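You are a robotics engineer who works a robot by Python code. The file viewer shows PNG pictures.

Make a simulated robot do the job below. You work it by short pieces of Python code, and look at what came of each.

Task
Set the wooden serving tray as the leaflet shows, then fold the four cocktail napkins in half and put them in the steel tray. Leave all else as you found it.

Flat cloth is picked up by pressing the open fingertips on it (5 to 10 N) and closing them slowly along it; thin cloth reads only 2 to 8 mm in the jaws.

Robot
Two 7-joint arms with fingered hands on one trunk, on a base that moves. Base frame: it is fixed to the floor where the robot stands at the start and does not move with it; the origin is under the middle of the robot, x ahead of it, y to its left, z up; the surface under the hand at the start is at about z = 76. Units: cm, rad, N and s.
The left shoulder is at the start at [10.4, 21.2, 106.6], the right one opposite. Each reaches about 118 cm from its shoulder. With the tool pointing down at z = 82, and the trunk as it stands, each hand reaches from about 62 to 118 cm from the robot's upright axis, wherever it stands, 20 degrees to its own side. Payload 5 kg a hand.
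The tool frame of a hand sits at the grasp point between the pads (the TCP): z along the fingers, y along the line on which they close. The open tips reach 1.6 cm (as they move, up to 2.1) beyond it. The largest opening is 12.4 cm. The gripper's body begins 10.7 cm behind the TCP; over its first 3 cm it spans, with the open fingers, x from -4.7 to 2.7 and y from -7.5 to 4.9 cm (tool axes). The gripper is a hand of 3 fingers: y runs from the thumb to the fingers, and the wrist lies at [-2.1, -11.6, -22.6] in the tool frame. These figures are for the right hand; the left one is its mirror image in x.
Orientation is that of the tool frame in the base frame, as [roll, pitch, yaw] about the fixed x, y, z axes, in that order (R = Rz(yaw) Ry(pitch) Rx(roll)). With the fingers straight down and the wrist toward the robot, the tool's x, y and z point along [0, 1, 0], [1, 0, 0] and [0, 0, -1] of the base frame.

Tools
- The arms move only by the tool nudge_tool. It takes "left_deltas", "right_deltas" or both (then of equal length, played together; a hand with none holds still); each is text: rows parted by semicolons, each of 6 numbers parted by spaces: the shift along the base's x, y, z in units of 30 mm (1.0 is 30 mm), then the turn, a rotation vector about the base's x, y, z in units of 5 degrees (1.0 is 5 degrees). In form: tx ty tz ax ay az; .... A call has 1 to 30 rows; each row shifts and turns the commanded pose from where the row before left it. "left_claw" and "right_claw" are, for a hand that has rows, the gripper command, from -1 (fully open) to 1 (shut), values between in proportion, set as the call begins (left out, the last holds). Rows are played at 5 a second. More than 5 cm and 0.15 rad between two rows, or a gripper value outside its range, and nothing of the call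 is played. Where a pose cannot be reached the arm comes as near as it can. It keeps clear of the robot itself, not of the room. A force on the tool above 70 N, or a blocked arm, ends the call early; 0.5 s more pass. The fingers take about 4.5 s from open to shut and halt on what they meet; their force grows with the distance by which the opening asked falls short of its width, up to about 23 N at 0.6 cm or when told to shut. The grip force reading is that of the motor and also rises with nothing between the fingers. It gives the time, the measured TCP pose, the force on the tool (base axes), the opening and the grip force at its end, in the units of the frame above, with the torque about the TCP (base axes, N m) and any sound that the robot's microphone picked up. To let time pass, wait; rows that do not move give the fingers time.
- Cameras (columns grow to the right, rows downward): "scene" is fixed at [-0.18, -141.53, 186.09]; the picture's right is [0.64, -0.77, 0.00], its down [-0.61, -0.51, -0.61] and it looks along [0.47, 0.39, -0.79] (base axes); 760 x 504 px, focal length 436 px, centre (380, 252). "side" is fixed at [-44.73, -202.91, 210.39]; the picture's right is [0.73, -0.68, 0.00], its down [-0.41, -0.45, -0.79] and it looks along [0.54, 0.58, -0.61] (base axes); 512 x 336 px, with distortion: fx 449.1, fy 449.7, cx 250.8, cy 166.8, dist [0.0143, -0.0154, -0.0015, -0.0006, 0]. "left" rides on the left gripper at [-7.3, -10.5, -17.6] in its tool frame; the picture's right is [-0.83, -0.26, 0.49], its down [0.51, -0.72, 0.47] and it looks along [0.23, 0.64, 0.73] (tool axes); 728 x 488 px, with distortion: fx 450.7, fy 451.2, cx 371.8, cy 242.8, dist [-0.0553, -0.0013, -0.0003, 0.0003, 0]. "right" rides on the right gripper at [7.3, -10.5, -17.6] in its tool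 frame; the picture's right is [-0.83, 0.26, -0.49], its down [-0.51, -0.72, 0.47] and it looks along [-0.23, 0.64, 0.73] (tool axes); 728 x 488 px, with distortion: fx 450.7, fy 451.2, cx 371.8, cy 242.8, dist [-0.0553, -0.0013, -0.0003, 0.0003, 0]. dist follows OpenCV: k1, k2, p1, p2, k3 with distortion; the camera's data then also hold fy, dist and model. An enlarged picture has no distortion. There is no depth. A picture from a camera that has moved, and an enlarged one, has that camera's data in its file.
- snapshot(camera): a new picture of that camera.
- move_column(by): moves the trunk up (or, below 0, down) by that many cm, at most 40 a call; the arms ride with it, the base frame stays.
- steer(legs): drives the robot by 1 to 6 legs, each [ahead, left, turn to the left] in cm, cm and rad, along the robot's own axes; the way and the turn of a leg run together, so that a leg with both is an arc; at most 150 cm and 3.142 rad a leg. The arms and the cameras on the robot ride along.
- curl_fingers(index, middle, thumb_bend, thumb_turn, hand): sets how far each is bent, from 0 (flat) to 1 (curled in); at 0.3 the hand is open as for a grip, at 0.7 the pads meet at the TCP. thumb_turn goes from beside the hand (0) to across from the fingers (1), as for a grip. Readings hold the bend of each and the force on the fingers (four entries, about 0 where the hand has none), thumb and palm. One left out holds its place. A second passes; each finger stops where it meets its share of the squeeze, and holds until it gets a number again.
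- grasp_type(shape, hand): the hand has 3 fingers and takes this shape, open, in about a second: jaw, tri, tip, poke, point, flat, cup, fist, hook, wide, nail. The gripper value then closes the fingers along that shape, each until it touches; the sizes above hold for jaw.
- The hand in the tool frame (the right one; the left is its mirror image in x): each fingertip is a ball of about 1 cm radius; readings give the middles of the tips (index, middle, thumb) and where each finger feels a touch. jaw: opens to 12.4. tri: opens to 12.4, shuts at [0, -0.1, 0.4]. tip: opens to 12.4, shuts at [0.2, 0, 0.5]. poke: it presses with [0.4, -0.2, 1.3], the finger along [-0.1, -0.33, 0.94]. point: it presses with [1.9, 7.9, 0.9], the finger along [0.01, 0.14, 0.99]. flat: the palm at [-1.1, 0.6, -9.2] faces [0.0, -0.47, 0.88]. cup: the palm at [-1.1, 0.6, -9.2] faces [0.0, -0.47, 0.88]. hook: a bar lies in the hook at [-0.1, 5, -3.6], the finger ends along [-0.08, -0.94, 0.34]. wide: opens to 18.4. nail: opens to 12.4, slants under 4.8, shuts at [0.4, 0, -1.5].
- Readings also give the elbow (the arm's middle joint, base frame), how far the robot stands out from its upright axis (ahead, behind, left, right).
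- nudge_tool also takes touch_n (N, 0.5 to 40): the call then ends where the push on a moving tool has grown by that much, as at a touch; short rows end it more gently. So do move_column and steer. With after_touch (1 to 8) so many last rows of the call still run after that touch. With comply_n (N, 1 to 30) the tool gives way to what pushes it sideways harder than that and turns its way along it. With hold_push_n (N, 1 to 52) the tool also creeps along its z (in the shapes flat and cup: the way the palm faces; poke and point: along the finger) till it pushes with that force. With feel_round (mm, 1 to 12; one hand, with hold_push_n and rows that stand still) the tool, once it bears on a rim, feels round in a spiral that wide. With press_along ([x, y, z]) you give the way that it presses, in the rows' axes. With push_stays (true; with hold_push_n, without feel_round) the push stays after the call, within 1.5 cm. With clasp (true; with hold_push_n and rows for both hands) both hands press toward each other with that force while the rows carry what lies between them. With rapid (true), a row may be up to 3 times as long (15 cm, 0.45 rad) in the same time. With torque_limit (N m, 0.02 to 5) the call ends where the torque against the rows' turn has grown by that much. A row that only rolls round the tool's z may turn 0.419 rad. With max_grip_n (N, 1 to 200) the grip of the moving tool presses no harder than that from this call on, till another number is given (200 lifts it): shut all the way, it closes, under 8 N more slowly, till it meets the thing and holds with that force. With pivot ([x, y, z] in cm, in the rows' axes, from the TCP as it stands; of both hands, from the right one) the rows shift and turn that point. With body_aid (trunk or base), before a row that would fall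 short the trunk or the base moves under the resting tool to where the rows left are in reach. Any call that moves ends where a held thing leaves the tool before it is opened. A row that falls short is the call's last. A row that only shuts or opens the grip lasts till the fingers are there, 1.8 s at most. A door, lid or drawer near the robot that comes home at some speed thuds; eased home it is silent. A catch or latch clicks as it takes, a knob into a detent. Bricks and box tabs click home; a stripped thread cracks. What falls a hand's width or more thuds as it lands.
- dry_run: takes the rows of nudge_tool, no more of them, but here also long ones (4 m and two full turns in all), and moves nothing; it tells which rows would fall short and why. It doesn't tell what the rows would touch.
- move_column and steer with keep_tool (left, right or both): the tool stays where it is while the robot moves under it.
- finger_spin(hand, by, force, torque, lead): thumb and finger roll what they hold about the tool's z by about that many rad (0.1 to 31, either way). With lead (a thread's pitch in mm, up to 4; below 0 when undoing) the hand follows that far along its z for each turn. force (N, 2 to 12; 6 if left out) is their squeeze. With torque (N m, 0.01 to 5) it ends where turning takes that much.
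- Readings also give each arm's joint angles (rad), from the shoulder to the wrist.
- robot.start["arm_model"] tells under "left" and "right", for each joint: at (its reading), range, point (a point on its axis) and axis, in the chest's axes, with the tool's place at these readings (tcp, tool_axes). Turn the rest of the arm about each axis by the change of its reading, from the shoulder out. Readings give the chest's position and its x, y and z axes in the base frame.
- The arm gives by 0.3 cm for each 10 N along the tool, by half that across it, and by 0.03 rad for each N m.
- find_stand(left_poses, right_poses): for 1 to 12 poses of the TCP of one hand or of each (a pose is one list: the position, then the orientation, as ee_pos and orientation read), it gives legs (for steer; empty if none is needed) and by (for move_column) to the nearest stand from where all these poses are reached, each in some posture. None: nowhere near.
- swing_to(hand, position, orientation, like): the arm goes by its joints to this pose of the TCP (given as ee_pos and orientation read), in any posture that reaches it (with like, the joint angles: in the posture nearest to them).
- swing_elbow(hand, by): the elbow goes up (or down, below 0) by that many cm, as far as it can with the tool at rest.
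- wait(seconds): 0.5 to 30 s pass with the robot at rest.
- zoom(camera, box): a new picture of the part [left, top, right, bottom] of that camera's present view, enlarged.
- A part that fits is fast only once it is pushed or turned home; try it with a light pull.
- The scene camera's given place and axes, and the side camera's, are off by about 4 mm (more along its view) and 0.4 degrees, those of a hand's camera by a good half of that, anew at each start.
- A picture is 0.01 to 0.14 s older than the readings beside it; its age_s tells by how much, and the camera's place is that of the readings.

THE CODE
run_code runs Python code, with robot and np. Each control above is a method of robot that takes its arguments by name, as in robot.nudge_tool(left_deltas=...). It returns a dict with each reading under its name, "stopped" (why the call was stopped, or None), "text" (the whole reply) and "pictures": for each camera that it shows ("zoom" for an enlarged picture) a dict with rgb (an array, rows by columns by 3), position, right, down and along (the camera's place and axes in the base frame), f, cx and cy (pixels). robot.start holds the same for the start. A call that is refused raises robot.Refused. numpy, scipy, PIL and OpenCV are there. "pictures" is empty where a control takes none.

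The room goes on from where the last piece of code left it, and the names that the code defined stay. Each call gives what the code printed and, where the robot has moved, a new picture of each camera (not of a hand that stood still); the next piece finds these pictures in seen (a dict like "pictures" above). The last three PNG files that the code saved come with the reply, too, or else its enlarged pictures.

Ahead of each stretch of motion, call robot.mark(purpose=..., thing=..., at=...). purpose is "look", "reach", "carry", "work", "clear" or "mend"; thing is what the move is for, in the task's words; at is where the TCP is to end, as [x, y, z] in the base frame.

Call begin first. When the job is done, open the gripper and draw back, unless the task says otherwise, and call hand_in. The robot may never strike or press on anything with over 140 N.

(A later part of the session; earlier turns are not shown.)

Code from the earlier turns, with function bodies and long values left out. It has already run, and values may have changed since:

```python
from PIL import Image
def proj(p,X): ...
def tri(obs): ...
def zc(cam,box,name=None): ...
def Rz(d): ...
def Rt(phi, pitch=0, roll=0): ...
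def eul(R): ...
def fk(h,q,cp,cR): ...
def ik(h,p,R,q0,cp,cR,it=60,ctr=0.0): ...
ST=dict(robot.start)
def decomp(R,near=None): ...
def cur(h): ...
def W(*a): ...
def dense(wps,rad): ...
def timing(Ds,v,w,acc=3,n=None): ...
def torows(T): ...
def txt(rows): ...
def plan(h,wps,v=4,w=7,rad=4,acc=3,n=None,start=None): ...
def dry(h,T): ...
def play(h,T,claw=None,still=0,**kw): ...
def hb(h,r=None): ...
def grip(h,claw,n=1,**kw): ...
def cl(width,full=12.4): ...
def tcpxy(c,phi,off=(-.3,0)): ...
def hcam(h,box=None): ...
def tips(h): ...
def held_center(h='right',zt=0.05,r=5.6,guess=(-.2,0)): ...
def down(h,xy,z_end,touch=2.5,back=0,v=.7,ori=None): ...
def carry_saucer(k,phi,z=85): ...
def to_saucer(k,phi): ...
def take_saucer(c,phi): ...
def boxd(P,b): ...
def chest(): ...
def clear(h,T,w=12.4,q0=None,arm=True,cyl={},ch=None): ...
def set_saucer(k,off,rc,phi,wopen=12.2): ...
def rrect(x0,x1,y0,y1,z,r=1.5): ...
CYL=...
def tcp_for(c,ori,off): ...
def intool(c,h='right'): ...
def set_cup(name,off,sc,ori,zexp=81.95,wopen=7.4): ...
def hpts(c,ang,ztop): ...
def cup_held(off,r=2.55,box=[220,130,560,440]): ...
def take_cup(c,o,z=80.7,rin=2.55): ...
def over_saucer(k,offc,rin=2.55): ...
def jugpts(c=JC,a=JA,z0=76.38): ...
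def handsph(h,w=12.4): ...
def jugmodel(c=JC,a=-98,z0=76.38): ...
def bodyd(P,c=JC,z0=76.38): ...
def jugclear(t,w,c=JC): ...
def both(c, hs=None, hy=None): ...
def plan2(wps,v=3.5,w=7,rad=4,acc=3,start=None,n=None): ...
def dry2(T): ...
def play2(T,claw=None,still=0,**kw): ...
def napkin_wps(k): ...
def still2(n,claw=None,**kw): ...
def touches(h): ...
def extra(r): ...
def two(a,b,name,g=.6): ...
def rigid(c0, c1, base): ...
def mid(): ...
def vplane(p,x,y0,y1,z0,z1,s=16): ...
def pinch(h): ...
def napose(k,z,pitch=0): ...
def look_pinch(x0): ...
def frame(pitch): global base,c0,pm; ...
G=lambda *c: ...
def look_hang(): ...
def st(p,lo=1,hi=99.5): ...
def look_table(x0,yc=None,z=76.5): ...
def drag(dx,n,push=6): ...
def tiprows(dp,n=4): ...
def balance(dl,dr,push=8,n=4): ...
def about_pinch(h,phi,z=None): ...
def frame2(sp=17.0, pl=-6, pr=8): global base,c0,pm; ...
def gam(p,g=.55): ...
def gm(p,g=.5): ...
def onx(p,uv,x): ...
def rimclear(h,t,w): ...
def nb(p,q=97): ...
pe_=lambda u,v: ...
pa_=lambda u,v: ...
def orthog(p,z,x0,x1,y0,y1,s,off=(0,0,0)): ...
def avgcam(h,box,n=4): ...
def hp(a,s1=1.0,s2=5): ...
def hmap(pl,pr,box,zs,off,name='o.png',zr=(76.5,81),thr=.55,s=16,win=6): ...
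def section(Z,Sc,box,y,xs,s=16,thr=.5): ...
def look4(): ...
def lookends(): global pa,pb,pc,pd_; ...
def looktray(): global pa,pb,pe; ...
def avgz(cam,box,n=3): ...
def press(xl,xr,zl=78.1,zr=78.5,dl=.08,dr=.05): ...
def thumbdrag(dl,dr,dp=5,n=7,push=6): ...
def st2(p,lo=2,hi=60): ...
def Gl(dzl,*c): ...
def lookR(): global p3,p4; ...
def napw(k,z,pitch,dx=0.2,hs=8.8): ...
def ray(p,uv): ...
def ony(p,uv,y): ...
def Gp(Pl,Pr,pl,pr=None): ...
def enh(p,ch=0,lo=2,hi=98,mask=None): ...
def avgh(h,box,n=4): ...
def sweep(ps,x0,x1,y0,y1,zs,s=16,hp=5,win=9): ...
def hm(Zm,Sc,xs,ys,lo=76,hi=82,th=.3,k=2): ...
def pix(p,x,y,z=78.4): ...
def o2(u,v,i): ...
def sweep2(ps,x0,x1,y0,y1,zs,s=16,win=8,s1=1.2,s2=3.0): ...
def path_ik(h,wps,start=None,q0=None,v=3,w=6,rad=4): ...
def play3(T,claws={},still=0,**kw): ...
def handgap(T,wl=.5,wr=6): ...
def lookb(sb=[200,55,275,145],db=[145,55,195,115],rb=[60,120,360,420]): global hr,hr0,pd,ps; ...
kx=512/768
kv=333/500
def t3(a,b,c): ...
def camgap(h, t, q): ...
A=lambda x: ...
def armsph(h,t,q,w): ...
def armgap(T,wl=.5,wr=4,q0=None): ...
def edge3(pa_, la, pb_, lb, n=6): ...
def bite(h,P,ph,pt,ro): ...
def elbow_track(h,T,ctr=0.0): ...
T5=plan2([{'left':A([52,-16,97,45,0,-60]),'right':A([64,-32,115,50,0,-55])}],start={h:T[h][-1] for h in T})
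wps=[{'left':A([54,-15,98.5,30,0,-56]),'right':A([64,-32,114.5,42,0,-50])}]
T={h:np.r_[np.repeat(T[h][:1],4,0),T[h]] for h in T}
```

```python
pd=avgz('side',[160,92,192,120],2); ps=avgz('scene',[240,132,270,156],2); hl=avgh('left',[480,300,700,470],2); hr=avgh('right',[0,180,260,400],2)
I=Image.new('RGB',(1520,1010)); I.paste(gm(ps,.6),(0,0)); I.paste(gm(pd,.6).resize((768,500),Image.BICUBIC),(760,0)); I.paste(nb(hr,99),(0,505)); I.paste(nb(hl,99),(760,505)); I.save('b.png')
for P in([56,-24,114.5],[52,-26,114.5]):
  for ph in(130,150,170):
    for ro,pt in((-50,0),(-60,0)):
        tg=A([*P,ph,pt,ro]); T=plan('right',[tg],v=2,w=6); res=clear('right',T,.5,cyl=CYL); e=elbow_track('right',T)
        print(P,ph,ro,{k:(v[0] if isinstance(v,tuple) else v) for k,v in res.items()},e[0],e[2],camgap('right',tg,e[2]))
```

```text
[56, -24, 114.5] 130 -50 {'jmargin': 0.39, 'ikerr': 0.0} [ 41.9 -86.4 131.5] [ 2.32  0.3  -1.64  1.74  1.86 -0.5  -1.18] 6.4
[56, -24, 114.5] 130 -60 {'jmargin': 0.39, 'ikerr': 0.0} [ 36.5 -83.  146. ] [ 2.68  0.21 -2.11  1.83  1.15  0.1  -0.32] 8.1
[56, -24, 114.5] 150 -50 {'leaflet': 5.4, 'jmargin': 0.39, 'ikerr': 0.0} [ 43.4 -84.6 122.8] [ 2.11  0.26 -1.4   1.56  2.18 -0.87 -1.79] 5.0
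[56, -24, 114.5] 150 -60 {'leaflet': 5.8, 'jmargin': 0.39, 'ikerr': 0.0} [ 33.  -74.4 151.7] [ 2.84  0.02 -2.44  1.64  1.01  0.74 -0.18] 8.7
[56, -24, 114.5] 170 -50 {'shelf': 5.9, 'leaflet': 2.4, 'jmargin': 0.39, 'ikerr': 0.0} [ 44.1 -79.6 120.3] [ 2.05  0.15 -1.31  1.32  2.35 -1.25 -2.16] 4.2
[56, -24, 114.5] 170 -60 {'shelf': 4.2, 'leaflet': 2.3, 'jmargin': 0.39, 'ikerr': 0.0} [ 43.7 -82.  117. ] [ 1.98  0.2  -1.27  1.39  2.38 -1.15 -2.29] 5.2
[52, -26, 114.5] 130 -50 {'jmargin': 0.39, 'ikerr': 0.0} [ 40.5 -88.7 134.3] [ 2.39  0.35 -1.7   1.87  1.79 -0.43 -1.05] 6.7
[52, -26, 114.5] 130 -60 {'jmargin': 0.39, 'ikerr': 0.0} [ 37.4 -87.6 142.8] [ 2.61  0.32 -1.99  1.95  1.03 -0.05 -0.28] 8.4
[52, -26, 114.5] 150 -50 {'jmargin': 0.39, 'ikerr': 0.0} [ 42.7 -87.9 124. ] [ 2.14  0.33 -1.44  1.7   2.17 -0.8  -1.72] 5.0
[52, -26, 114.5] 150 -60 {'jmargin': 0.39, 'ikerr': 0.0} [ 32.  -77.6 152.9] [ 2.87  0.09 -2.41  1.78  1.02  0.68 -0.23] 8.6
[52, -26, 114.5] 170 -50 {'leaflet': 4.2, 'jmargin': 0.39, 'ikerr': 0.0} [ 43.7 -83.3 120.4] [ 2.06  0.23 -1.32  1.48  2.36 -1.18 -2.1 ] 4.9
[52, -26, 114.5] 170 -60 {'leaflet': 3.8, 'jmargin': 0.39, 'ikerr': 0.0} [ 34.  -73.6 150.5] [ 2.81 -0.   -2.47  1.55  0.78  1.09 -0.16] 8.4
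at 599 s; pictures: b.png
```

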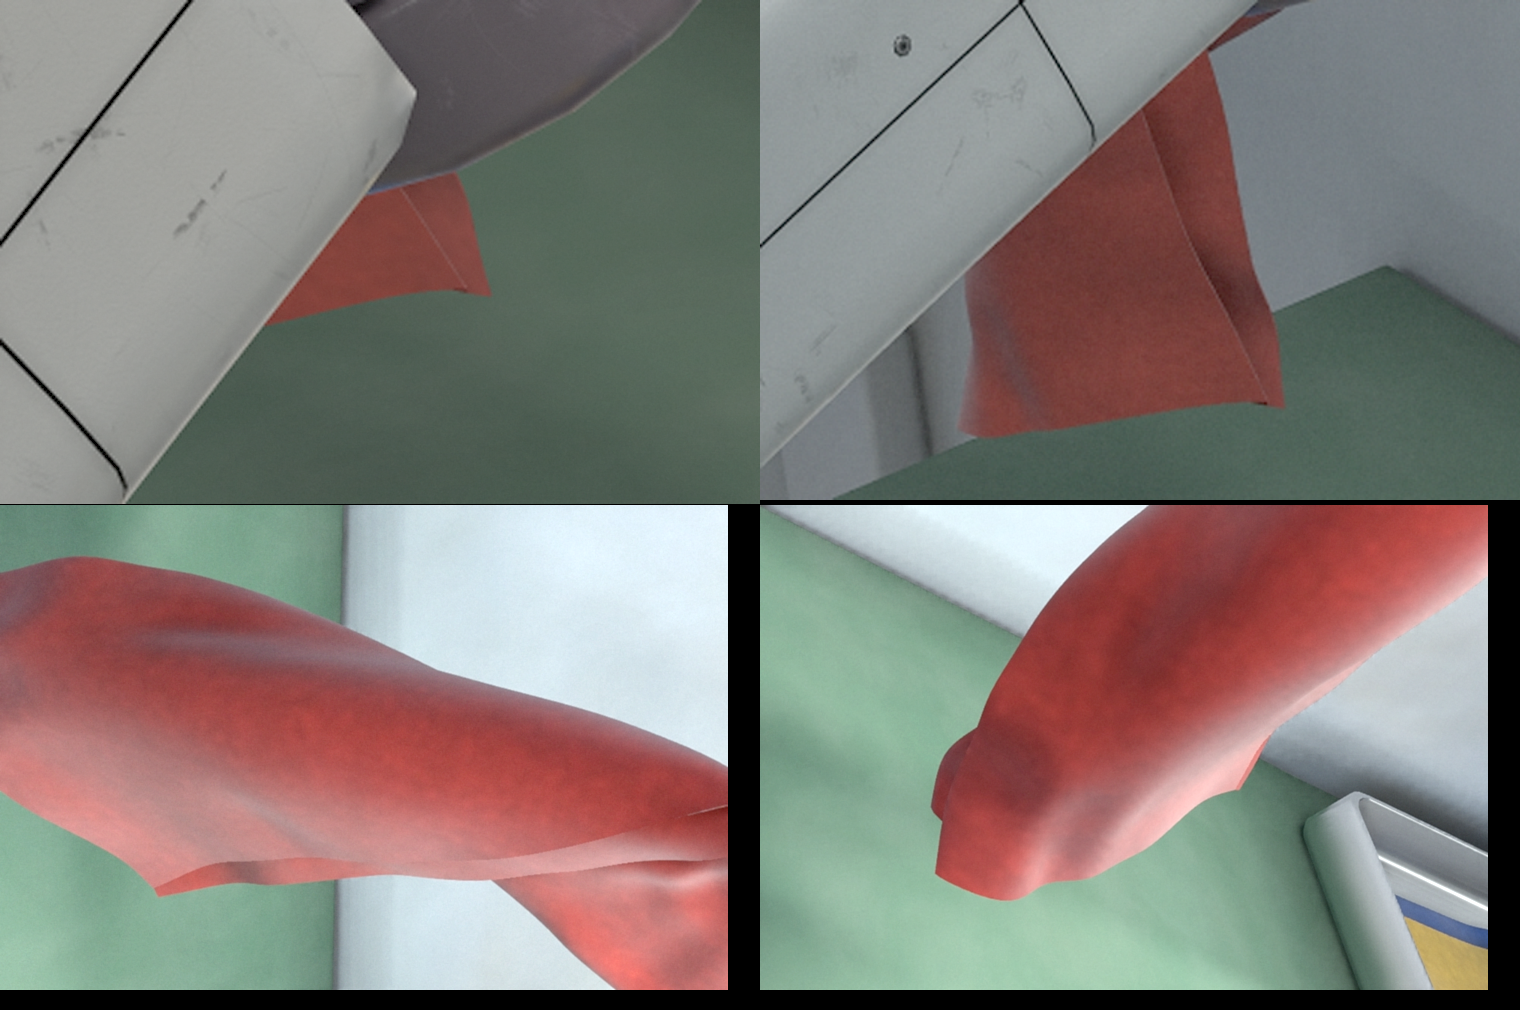

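```python
def t4(a=None,b=None,c=None,d=None):
    obs=[(p,uv) for p,uv in((ps,a),(pd,b and ((b[0]-760)*kx,b[1]*kv)),(hr,c and (c[0],c[1]-505)),(hl,d and (d[0]-760,d[1]-505))) if uv]
    X,e=tri(obs); return X.round(1),[x.tolist() for x in e]
print('A',t4((490,296),(1284,408),(158,895),(1240,790)))
print('D',t4((466,290),(1267,403),(154,887)))
sd=lambda L:[((u-760)*kx,v*kv) for u,v in L]
print('bottom',edge3(pd,sd([(1230,404),(1180,412),(1120,423),(1050,431)]),hr,[(154,382),(120,350),(60,320),(0,285),(-60,250)]))
print('bottom L',edge3(pd,sd([(1180,412),(1120,423),(1050,431),(985,438)]),hl,[(480,285),(440,300),(390,345),(330,374),(290,377),(250,396),(210,390),(176,368)]))
print('hem',edge3(pd,sd([(1245,355),(1215,290),(1185,228),(1145,115)]),hr,[(154,382),(215,358),(300,353),(400,358),(500,353),(600,337),(728,300)]))
print(pinch('right'))
```

```text
A (array([ 63.2, -37. ,  94.2]), [[1.0, -6.2], [0.8, -2.5], [-5.3, 5.8], [-6.3, 1.1]])
D (array([ 63. , -36.6,  94.3]), [[2.1, -4.9], [1.5, -1.9], [-8.4, 0.9]])
bottom [([62.4, -35.4, 93.9], np.float64(0.5)), ([61.4, -34.5, 93.6], np.float64(0.6)), ([60.1, -33.3, 93.3], np.float64(0.6)), ([58.7, -32.0, 93.2], np.float64(13.3))]
bottom L [([61.2, -34.8, 93.9], np.float64(0.8)), ([60.0, -33.6, 93.5], np.float64(0.5)), ([58.8, -31.7, 92.9], np.float64(0.3)), ([57.9, -29.7, 92.1], np.float64(0.2))]
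hem [([62.7, -36.0, 95.6], np.float64(0.6)), ([62.5, -35.2, 97.4], np.float64(0.7)), ([62.1, -34.6, 99.3], np.float64(0.6)), ([61.7, -34.0, 102.7], np.float64(0.7))]
[ 63.89748098 -32.30359341 113.97030643]
at 599 s; pictures: none, as the robot has not moved
```

```python
Rg=A([54,-29,114.5,154,0,-50])
dP=Rz(154-42.09)@(A([63.1,-36.8,94.25])-cur('right')[:3]); Cn=Rg[:3]+dP; print(Cn.round(1))
g=bite('left',Cn+A([-1.2,-2.3,1.6]),-22,0,-68); pre=g.copy(); pre[:3]-=Rt(*g[3:6])[:,2]*11
T=plan2([{'left':pre,'right':Rg}],v=1.5,w=6,rad=3)
Tg=plan2([{'left':pre,'right':Rg},{'left':g,'right':Rg}],v=1.5,w=6,rad=.3)
print(pre.round(1),g.round(1),len(T['left']),armgap(Tg,4,.5),[elbow_track(h,Tg[h]) for h in T],[clear(h,Tg[h],4,cyl=CYL) for h in T],[camgap(h,Tg[h][-1],elbow_track(h,Tg[h])[2]) for h in T]); print(dry2(Tg).split('\n')[0])
```

```text
[ 58.7 -28.   94.2]
[ 61.5 -20.5 100.1 -22.    0.  -68. ] [ 57.7 -29.9  96.  -22.    0.  -68. ] 22 (11.9, 0, 15, 15) [(array([ 14.3,   9.5, 110.9]), np.float64(38.6), array([ 1.53,  1.19, -1.24,  1.64,  2.67, -0.82, -0.2 ]), np.float64(0.19)), (array([ 42.4, -89.2, 122.4]), np.float64(32.6), array([ 2.1 ,  0.36, -1.39,  1.65,  2.25, -0.92, -1.87]), np.float64(0.61))] [{'jmargin': 0.31, 'ikerr': 0.0}, {'leaflet': (5.1, 21, 19), 'jmargin': 0.39, 'ikerr': 0.0}] [6.4, 4.8]
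every row is in reach
at 599 s; pictures: scene, side
```

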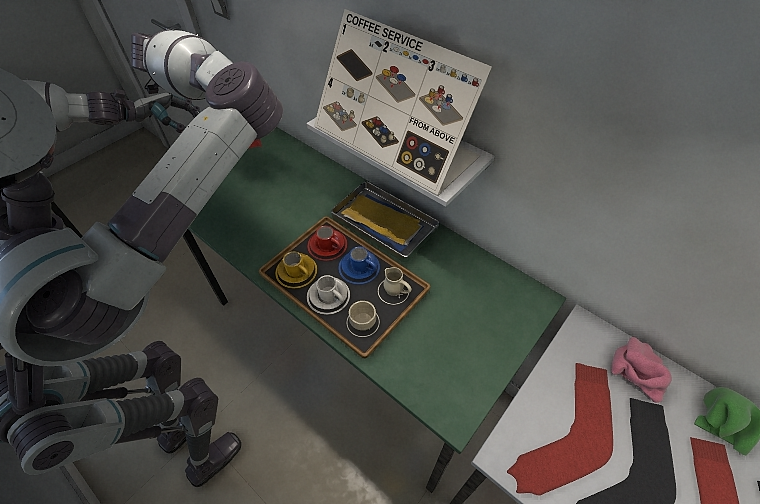

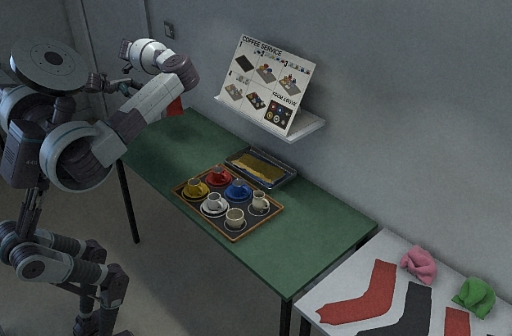

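```python
robot.mark(purpose='mend',thing='red cocktail napkin (take the other two corners together)',at=[float(x) for x in g[:3].round(1)])
r=play3(T,{'left':cl(4.2)},still=6); print(ST['left_elbow'],ST['right_elbow'],ST['left_joint angles'],ST['right_joint angles'])
pd=zc('side',[135,80,195,135]); ps=zc('scene',[190,100,270,175]); hl=hcam('left',[300,200,660,488]); hr=hcam('right',[0,150,400,450])
def show4():
    I=Image.new('RGB',(1520,1010)); I.paste(gm(ps,.6),(0,0)); I.paste(gm(pd,.6).resize((768,500),Image.BICUBIC),(760,0)); I.paste(nb(hr,99),(0,505)); I.paste(nb(hl,99),(760,505)); I.save('b.png')
show4()
```

```text
t=604.2 left [61.58, -20.46, 100.24, -21.8, -0.27, -68.18] F [0.4, -0.3, 0.9] w 4.28 gf 0.0 ff [0.1, 0.1, 0.0, 0.1, 0.0, 0.0] stop: None
t=604.2 right [54.1, -28.98, 114.54, 153.76, 0.21, -50.02] F [0.3, -0.6, -0.5] w 0.0 gf 22.8 ff [0.0, 0.0, 0.0, 0.0, 0.1, 0.0] stop: None
[15.11, 9.1, 110.7] [42.4, -89.11, 121.8] [1.527, 1.168, -1.093, 1.414, 2.635, -1.075, -0.152] [2.094, 0.353, -1.375, 1.644, 2.238, -0.93, -1.854]
at 604 s; pictures: scene, right, left, side, b.png
```

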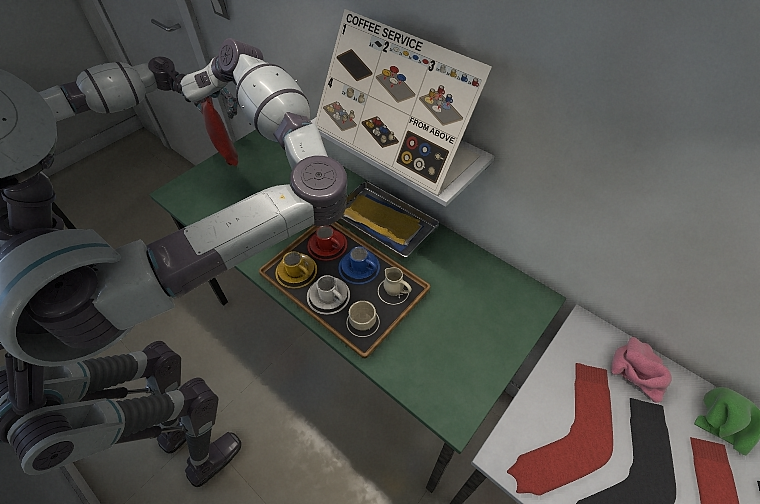

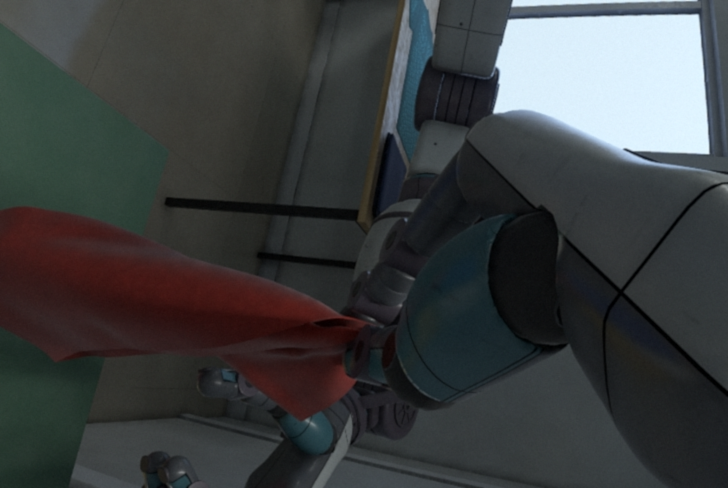

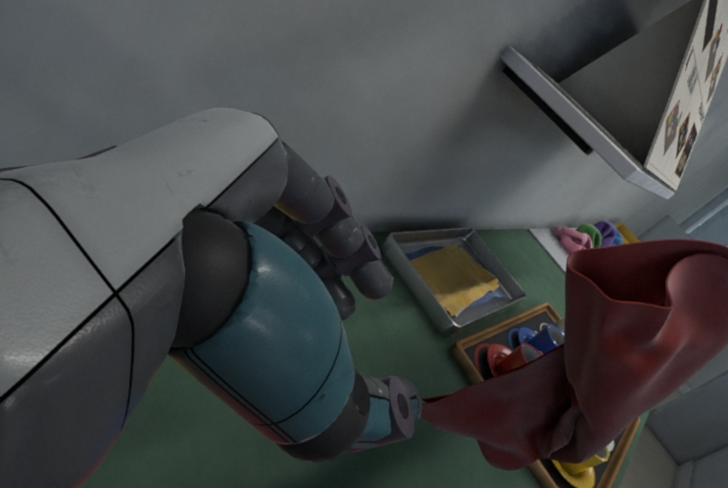

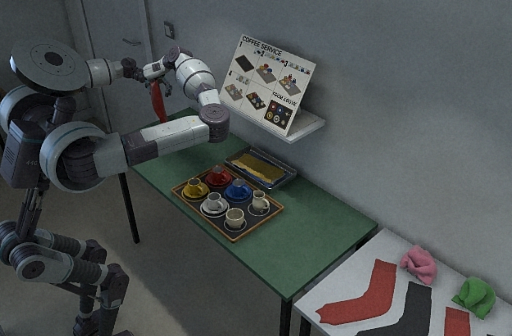

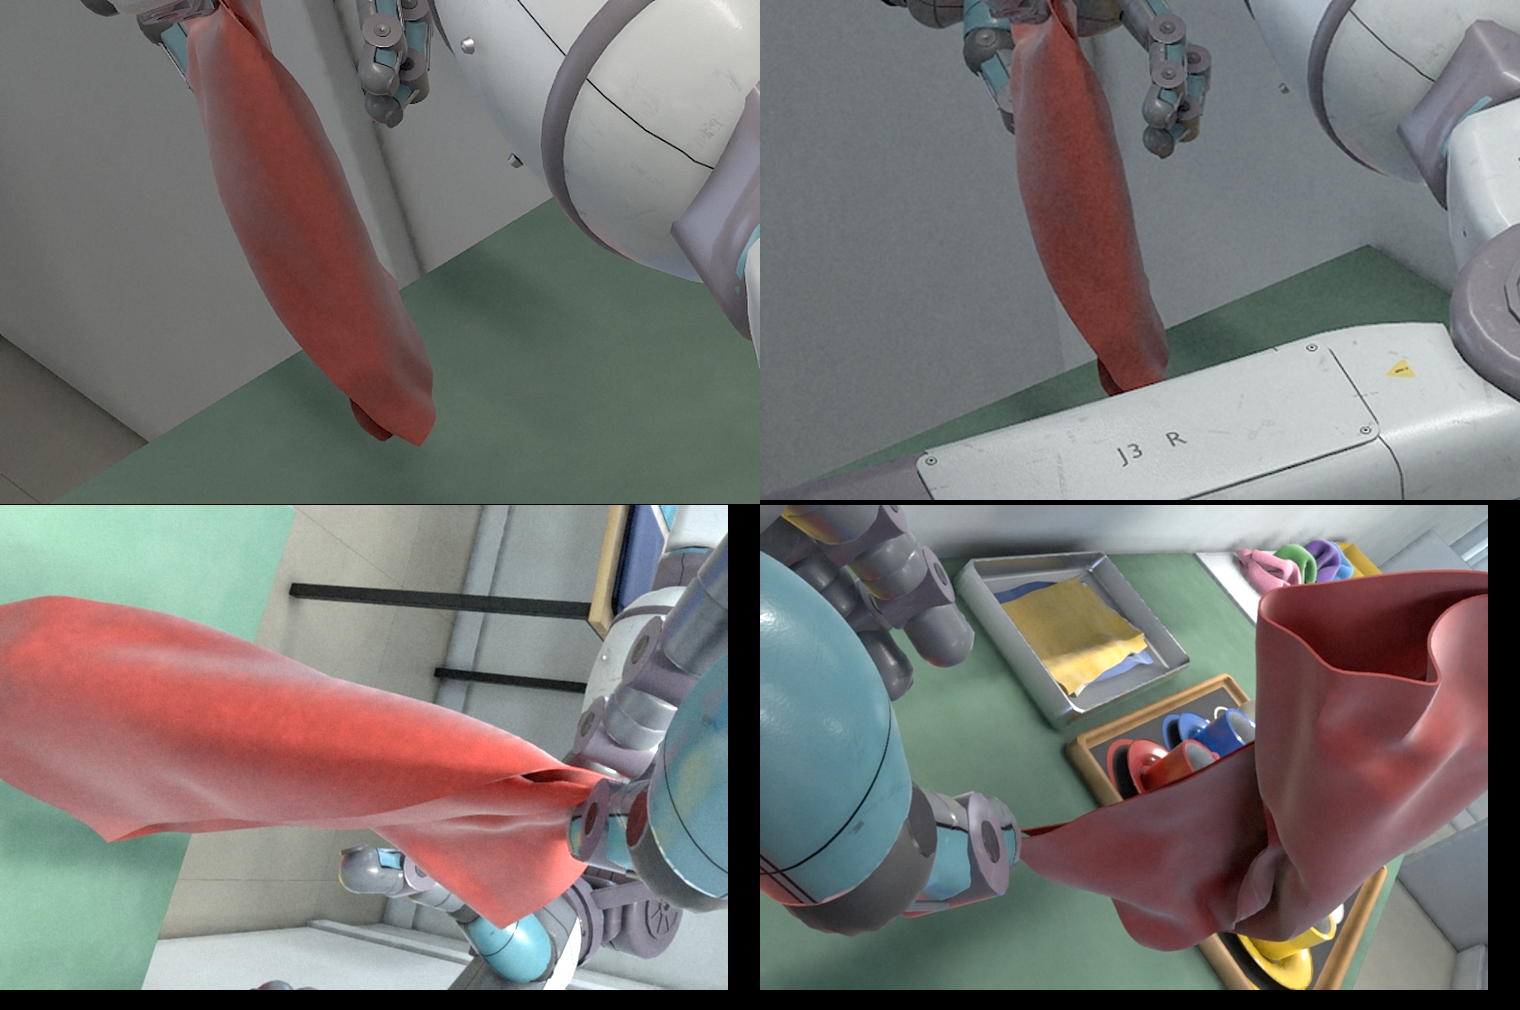

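```python
hl=avgh('left',[400,330,600,480],2); hr=avgh('right',[0,290,180,410],2); ps=zc('scene',[215,135,250,170]); show4()
for X in [(58.7,-28,94.2)]: print(proj(hl,A(X)),proj(hr,A(X)),proj(ps,A(X)))
```

```text
[ 73.52117195 226.34726296] [226.096626   275.08012877] [397.64202338 102.31272632]
at 604 s; pictures: b.png
```

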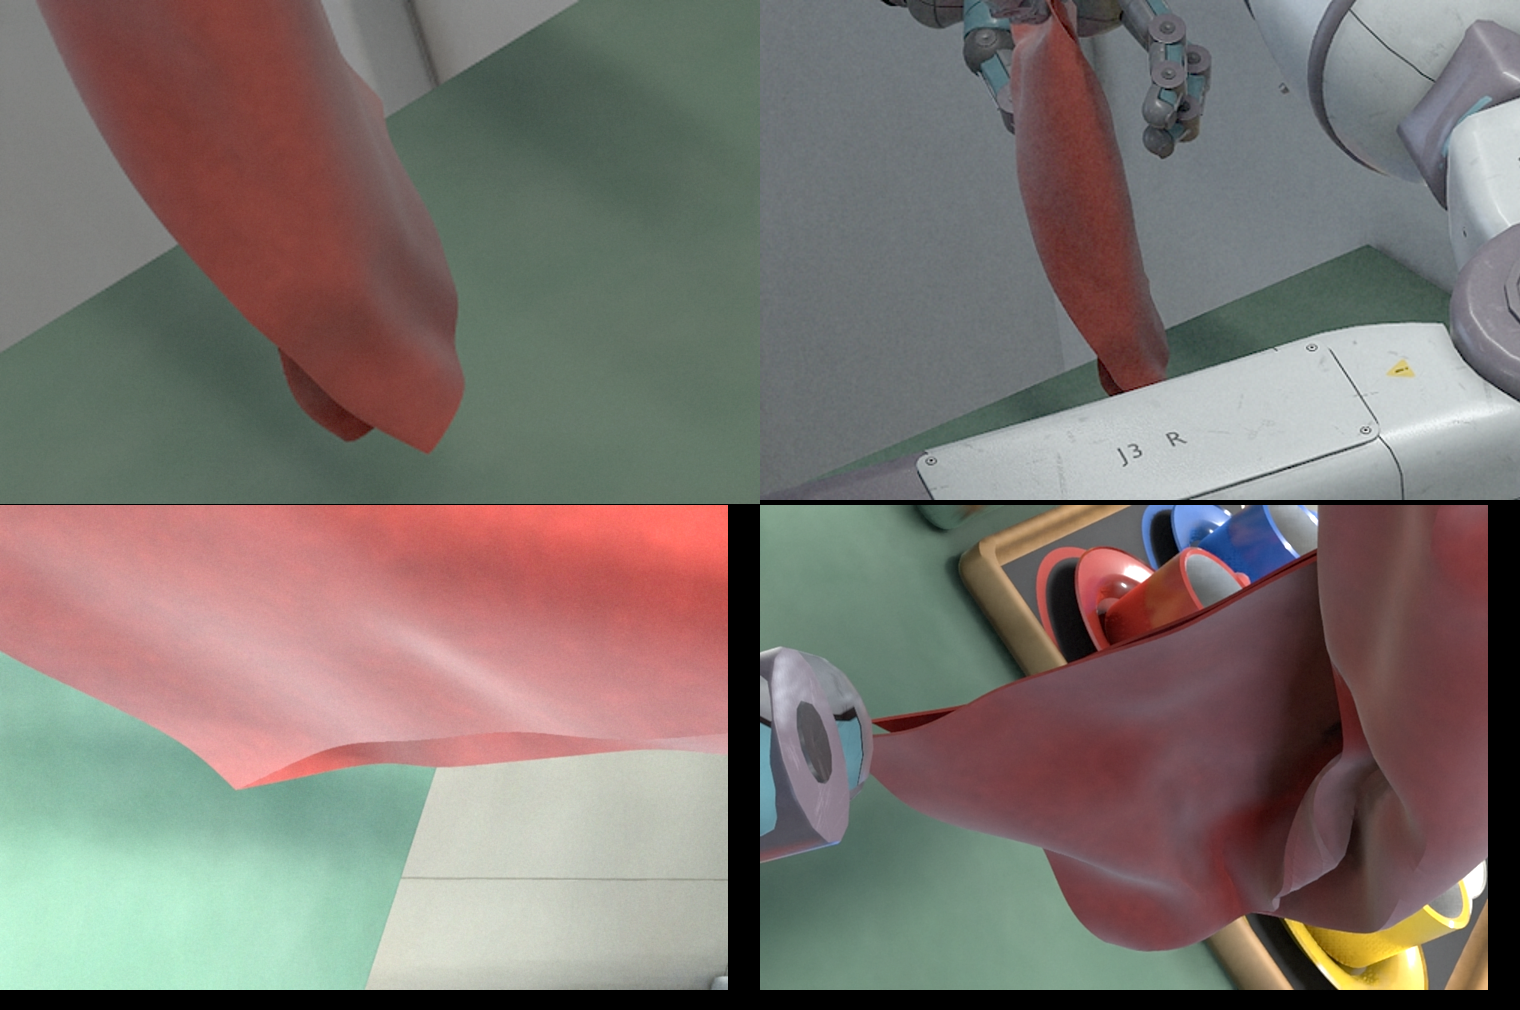

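```python
g=bite('left',(57.15,-30.0,95.8),-25,0,-68); mid=g.copy(); mid[:3]-=Rt(*g[3:6])[:,2]*5
T=plan('left',[mid,g],v=1.6,w=4,rad=2)
print(dry('left',T).split('\n')[0],elbow_track('left',T))
r=play('left',T,still=1); print(tips('left').round(1))
hl=hcam('left',[300,240,560,460]); hr=hcam('right',[0,260,240,440]); ps=zc('scene',[208,122,254,168]); pd=zc('side',[148,92,182,124]); show4()
```

```text
every row is in reach (array([ 14.5,   9. , 109.1]), np.float64(38.7), array([ 1.45,  1.16, -1.12,  1.61,  2.61, -0.91, -0.17]), np.float64(0.25))
t=606.4 left [57.31, -29.66, 95.96, -25.35, -0.29, -68.01] F [0.5, 0.0, 1.0] w 4.28 gf 0.1 ff [0.0, 0.0, 0.0, 0.1, 0.0, 0.1] stop: None
[[ 59.8 -31.6  96.5]
 [ 60.2 -30.8  94.3]
 [ 54.3 -28.5  95.9]]
at 606 s; pictures: scene, left, side, b.png
```

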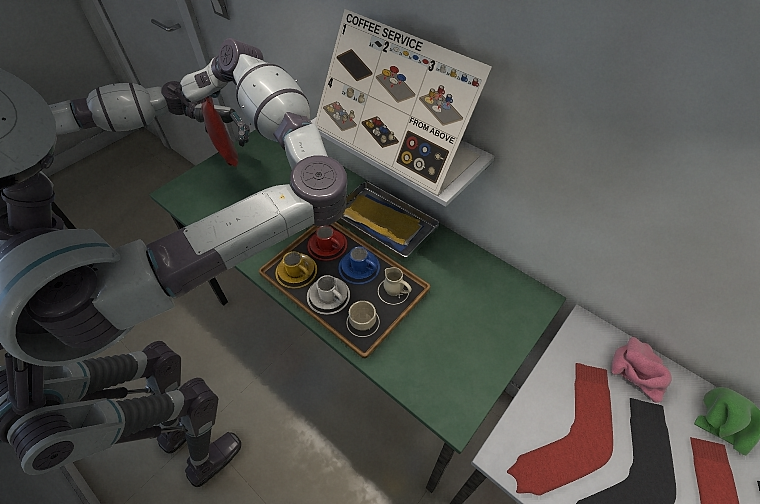

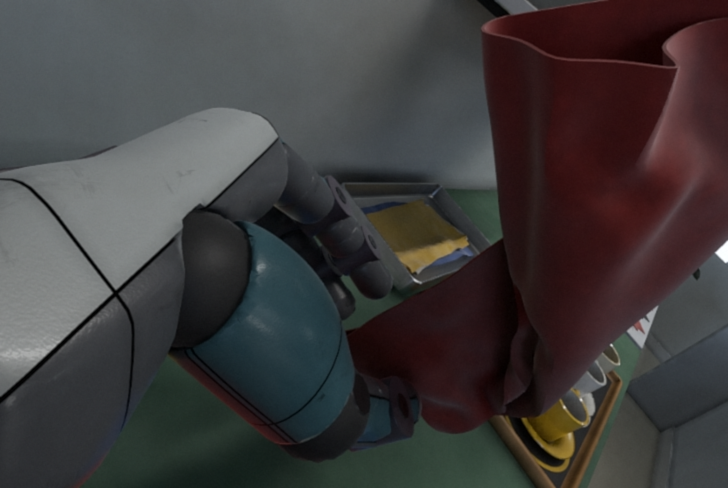

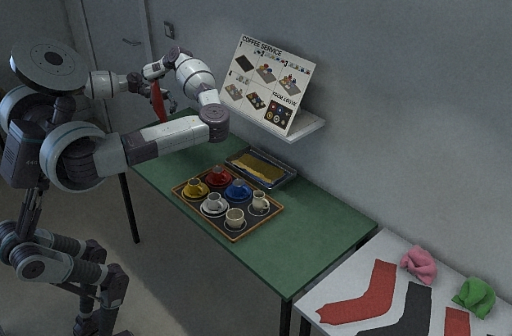

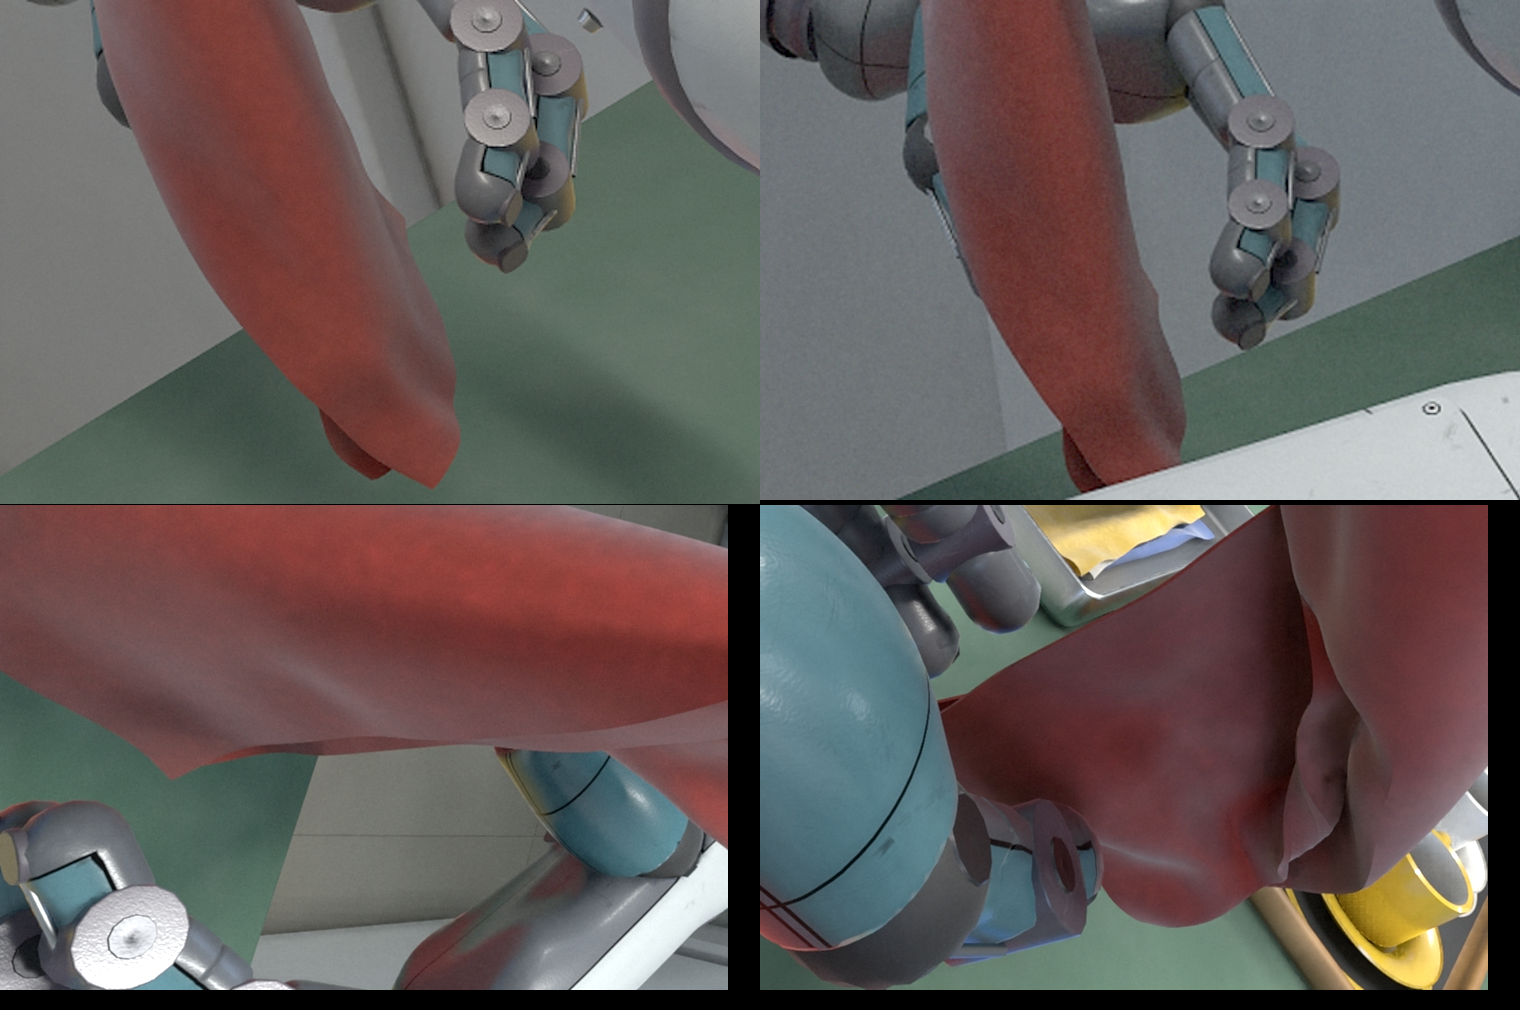

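```python
s=cur('left'); r=play('left',np.array([s,s]),claw=1.0,still=9); print(tips('left').round(1),ST['left_fingertips'])
hl=hcam('left',[300,240,560,460]); hr=hcam('right',[0,260,240,440]); ps=zc('scene',[208,122,254,168]); pd=zc('side',[148,92,182,124]); show4()
print(np.linalg.norm(pinch('left')-pinch('right')))
```

```text
t=611.0 left [57.31, -29.64, 95.96, -25.35, -0.29, -68.01] F [0.5, 0.0, 1.4] w 0.0 gf 22.8 ff [0.0, 0.1, 0.0, 0.0, 0.0, 0.0] stop: None
[[ 57.3 -30.7  96.7]
 [ 57.5 -29.5  94.4]
 [ 56.3 -29.6  95.9]] [[-1.08, 0.48, 0.57], [1.56, 0.18, 0.42], [-0.06, -0.96, 0.41]]
17.895937798036606
at 611 s; pictures: scene, left, side, b.png
```

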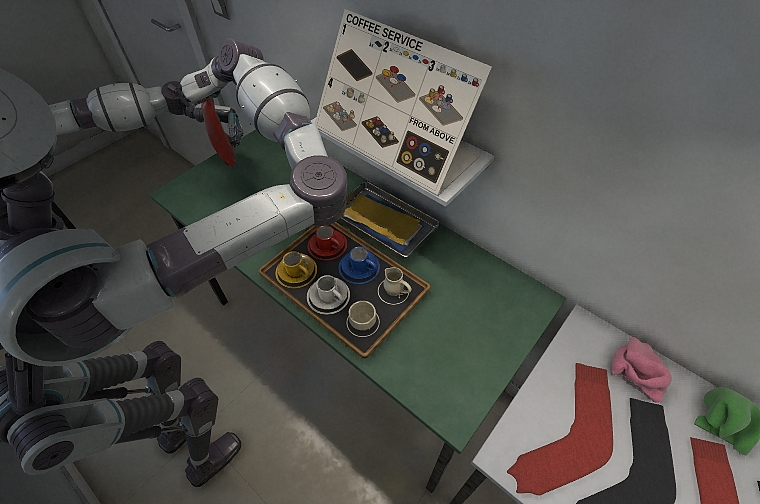

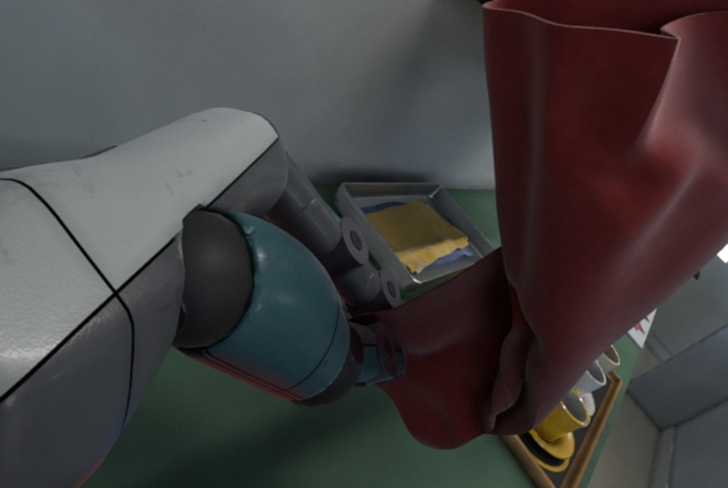

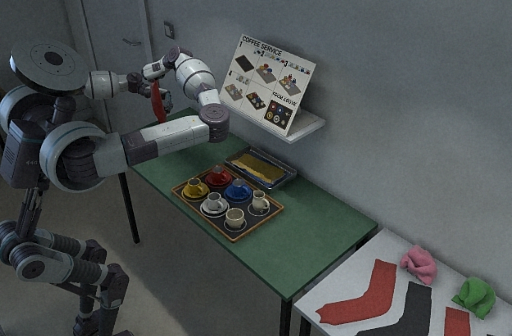

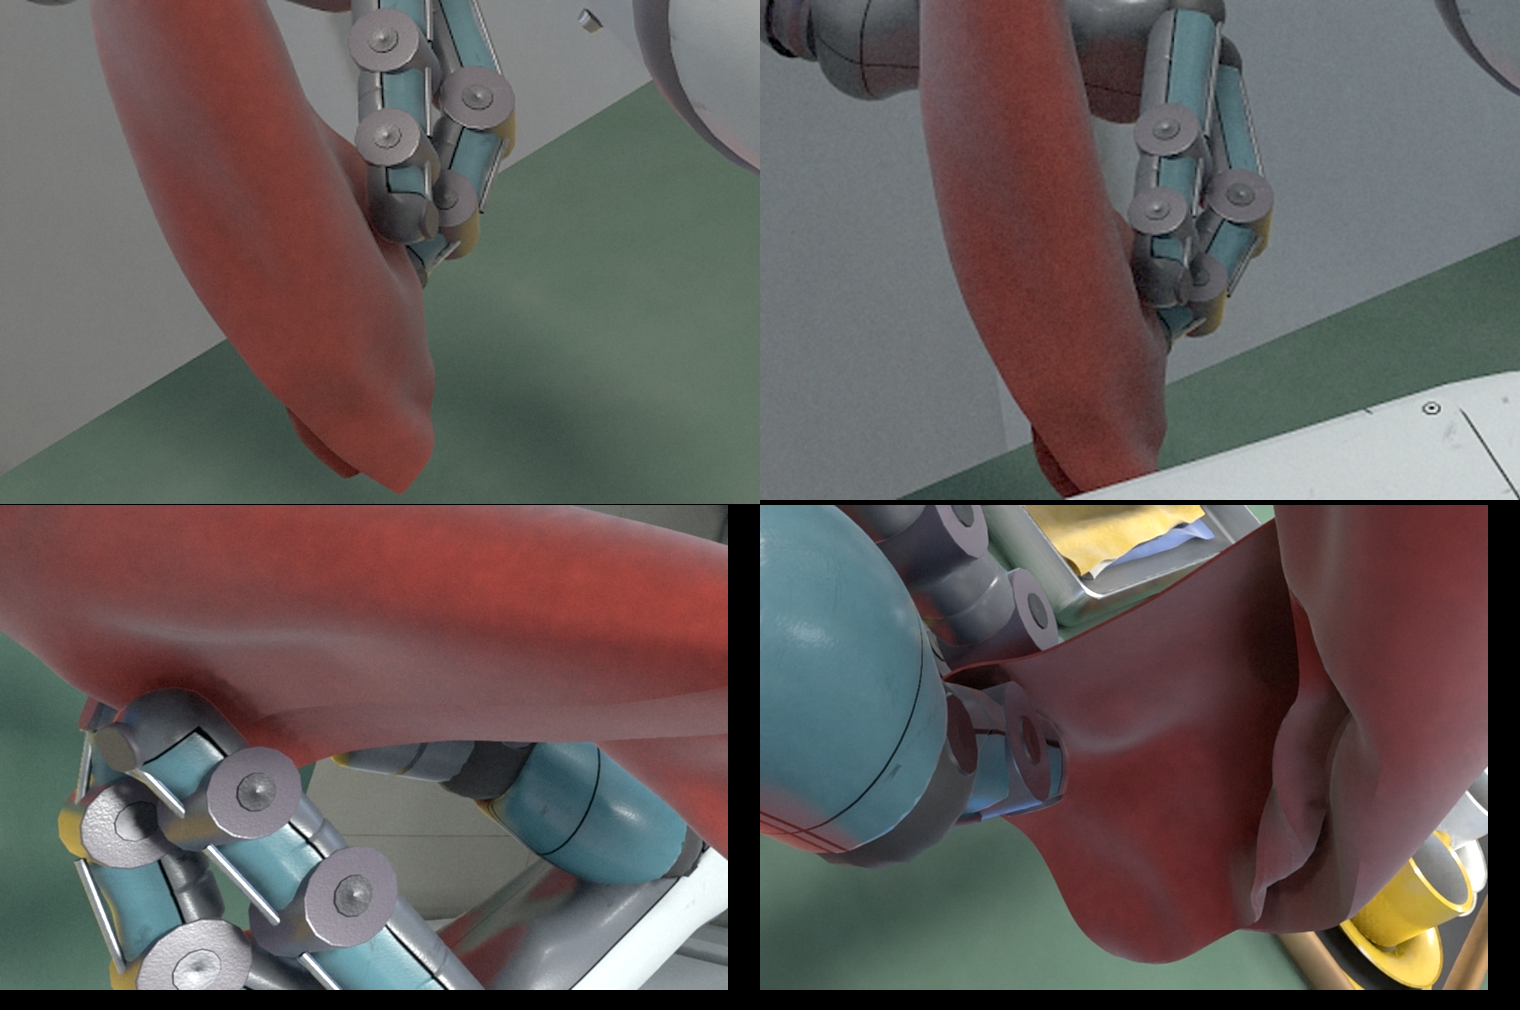

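```python
from scipy.spatial.transform import Slerp
c_,R_=chest(); qR=A(ST['right_joint angles']); qL=A(ST['left_joint angles'])
p,R,J,Ax=fk('right',qR,c_,R_); print(p.round(1),'j7 in tool',(R.T@Ax[6]).round(2),'wrist',(R.T@(J[5]-p)).round(1),'forearm',Ax[4].round(2))
# flipped-wrist solutions for the later poses
for t in [A([62,-36,100,8,32,0]),A([78,-60,93,10,44,-7]),A([82,-88,91,10,41,-7]),A([70.5,-88,81,8,5,0]),A([70,-88.7,86,7.5,22,-3])]:
    out=[]
    for q0 in ([2.1,.6,-1.9,1.6,-2.4,.7,-2.0],[1.8,.5,-1.5,1.6,-2.6,.9,-1.8]):
        q,e,mg,J=ik('right',t[:3],Rt(*t[3:6]),q0,c_,R_,it=80,ctr=.05); out.append((q.round(2).tolist(),round(e,3),round(mg,2),J[3].round(0).tolist()))
    print(t,out[0]); print('      ',out[1])
```

```text
[ 54.1 -28.9 114.6] j7 in tool [-0.   0.6  0.8] wrist [ -2.1 -11.6 -22.6] forearm [0.26 0.94 0.2 ]
[ 62. -36. 100.   8.  32.   0.] ([2.33, 0.19, -1.98, 1.97, -2.71, 1.42, -1.17], np.float64(0.0), np.float64(0.15), [43.0, -82.0, 131.0])
       ([2.32, 0.19, -1.97, 1.97, -2.72, 1.43, -1.18], np.float64(0.0), np.float64(0.14), [43.0, -82.0, 130.0])
[ 78. -60.  93.  10.  44.  -7.] ([2.52, 0.22, -2.55, 1.79, -2.84, 1.14, -0.84], np.float64(0.178), np.float64(0.02), [40.0, -84.0, 138.0])
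       ([2.52, 0.22, -2.55, 1.79, -2.84, 1.14, -0.84], np.float64(0.178), np.float64(0.02), [40.0, -84.0, 138.0])
[ 82. -88.  91.  10.  41.  -7.] ([1.0, 0.62, -0.31, 1.66, -2.84, 0.62, -2.81], np.float64(0.0), np.float64(0.02), [18.0, -103.0, 88.0])
       ([1.0, 0.62, -0.31, 1.66, -2.84, 0.62, -2.81], np.float64(0.0), np.float64(0.02), [18.0, -103.0, 88.0])
[ 70.5 -88.   81.    8.    5.    0. ] ([1.91, 1.06, -1.73, 1.71, -2.27, 0.7, -2.26], np.float64(0.0), np.float64(0.59), [23.0, -116.0, 116.0])
       ([1.84, 1.06, -1.63, 1.71, -2.27, 0.73, -2.3], np.float64(0.0), np.float64(0.59), [22.0, -116.0, 114.0])
[ 70.  -88.7  86.    7.5  22.   -3. ] ([1.65, 1.17, -1.43, 1.89, -2.76, 0.7, -2.0], np.float64(0.0), np.float64(0.1), [17.0, -119.0, 112.0])
       ([1.56, 1.16, -1.32, 1.89, -2.75, 0.71, -2.06], np.float64(0.0), np.float64(0.12), [16.0, -118.0, 110.0])
at 611 s; pictures: none, as the robot has not moved
```

```python
for t in [[62,-38,100,32],[76,-60,93,44],[82,-89,91,41],[76,-89,85,22],[70.5,-89,81,5]]:
    row=[]
    for ph,ro in[(20,0),(30,0),(30,-12),(20,15)]:
        best=None
        for q0 in ([2.1,.6,-1.9,1.6,-2.2,.7,-2.0],[1.5,.7,-1.1,1.6,-2.3,.7,-2.3]):
            q,e,mg,J=ik('right',A(t[:3]),Rt(ph,t[3],ro),q0,c_,R_,it=80,ctr=.05)
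            if best is None or (mg-e*5)>best[0]: best=(mg-e*5,q,J[3])
        row.append('%d/%d: m%.2f j5 %.1f j6 %.1f j7 %.1f ez %.0f'%(ph,ro,best[0],best[1][4],best[1][5],best[1][6],best[2][2]))
    print(t,' | '.join(row))
```

```text
[62, -38, 100, 32] 20/0: m0.02 j5 -2.8 j6 1.2 j7 -1.3 ez 129 | 30/0: m-0.10 j5 -2.8 j6 1.0 j7 -1.7 ez 117 | 30/-12: m0.02 j5 -2.8 j6 1.2 j7 -1.4 ez 131 | 20/15: m-0.27 j5 -2.8 j6 1.0 j7 -1.8 ez 105
[76, -60, 93, 44] 20/0: m-0.12 j5 -2.8 j6 0.7 j7 -3.0 ez 81 | 30/0: m0.07 j5 -2.8 j6 0.5 j7 -2.6 ez 92 | 30/-12: m-0.26 j5 -2.8 j6 0.7 j7 -3.0 ez 83 | 20/15: m0.17 j5 -2.7 j6 0.4 j7 -2.5 ez 92
[82, -89, 91, 41] 20/0: m0.35 j5 -2.5 j6 0.2 j7 -2.5 ez 105 | 30/0: m0.54 j5 -2.3 j6 -0.2 j7 -2.5 ez 116 | 30/-12: m0.27 j5 -2.6 j6 0.2 j7 -2.6 ez 105 | 20/15: m0.57 j5 -2.3 j6 -0.3 j7 -2.2 ez 117
[76, -89, 85, 22] 20/0: m0.53 j5 -2.3 j6 0.3 j7 -2.4 ez 116 | 30/0: m0.20 j5 -2.3 j6 -0.1 j7 -2.3 ez 125 | 30/-12: m0.42 j5 -2.4 j6 0.3 j7 -2.6 ez 114 | 20/15: m0.16 j5 -2.4 j6 -0.2 j7 -1.9 ez 125
[70.5, -89, 81, 5] 20/0: m0.35 j5 -2.0 j6 0.5 j7 -2.7 ez 118 | 30/0: m-0.08 j5 -1.6 j6 0.3 j7 -3.0 ez 125 | 30/-12: m0.31 j5 -2.2 j6 0.5 j7 -2.7 ez 119 | 20/15: m-0.20 j5 -1.6 j6 0.5 j7 -3.0 ez 113
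at 611 s; pictures: none, as the robot has not moved
```

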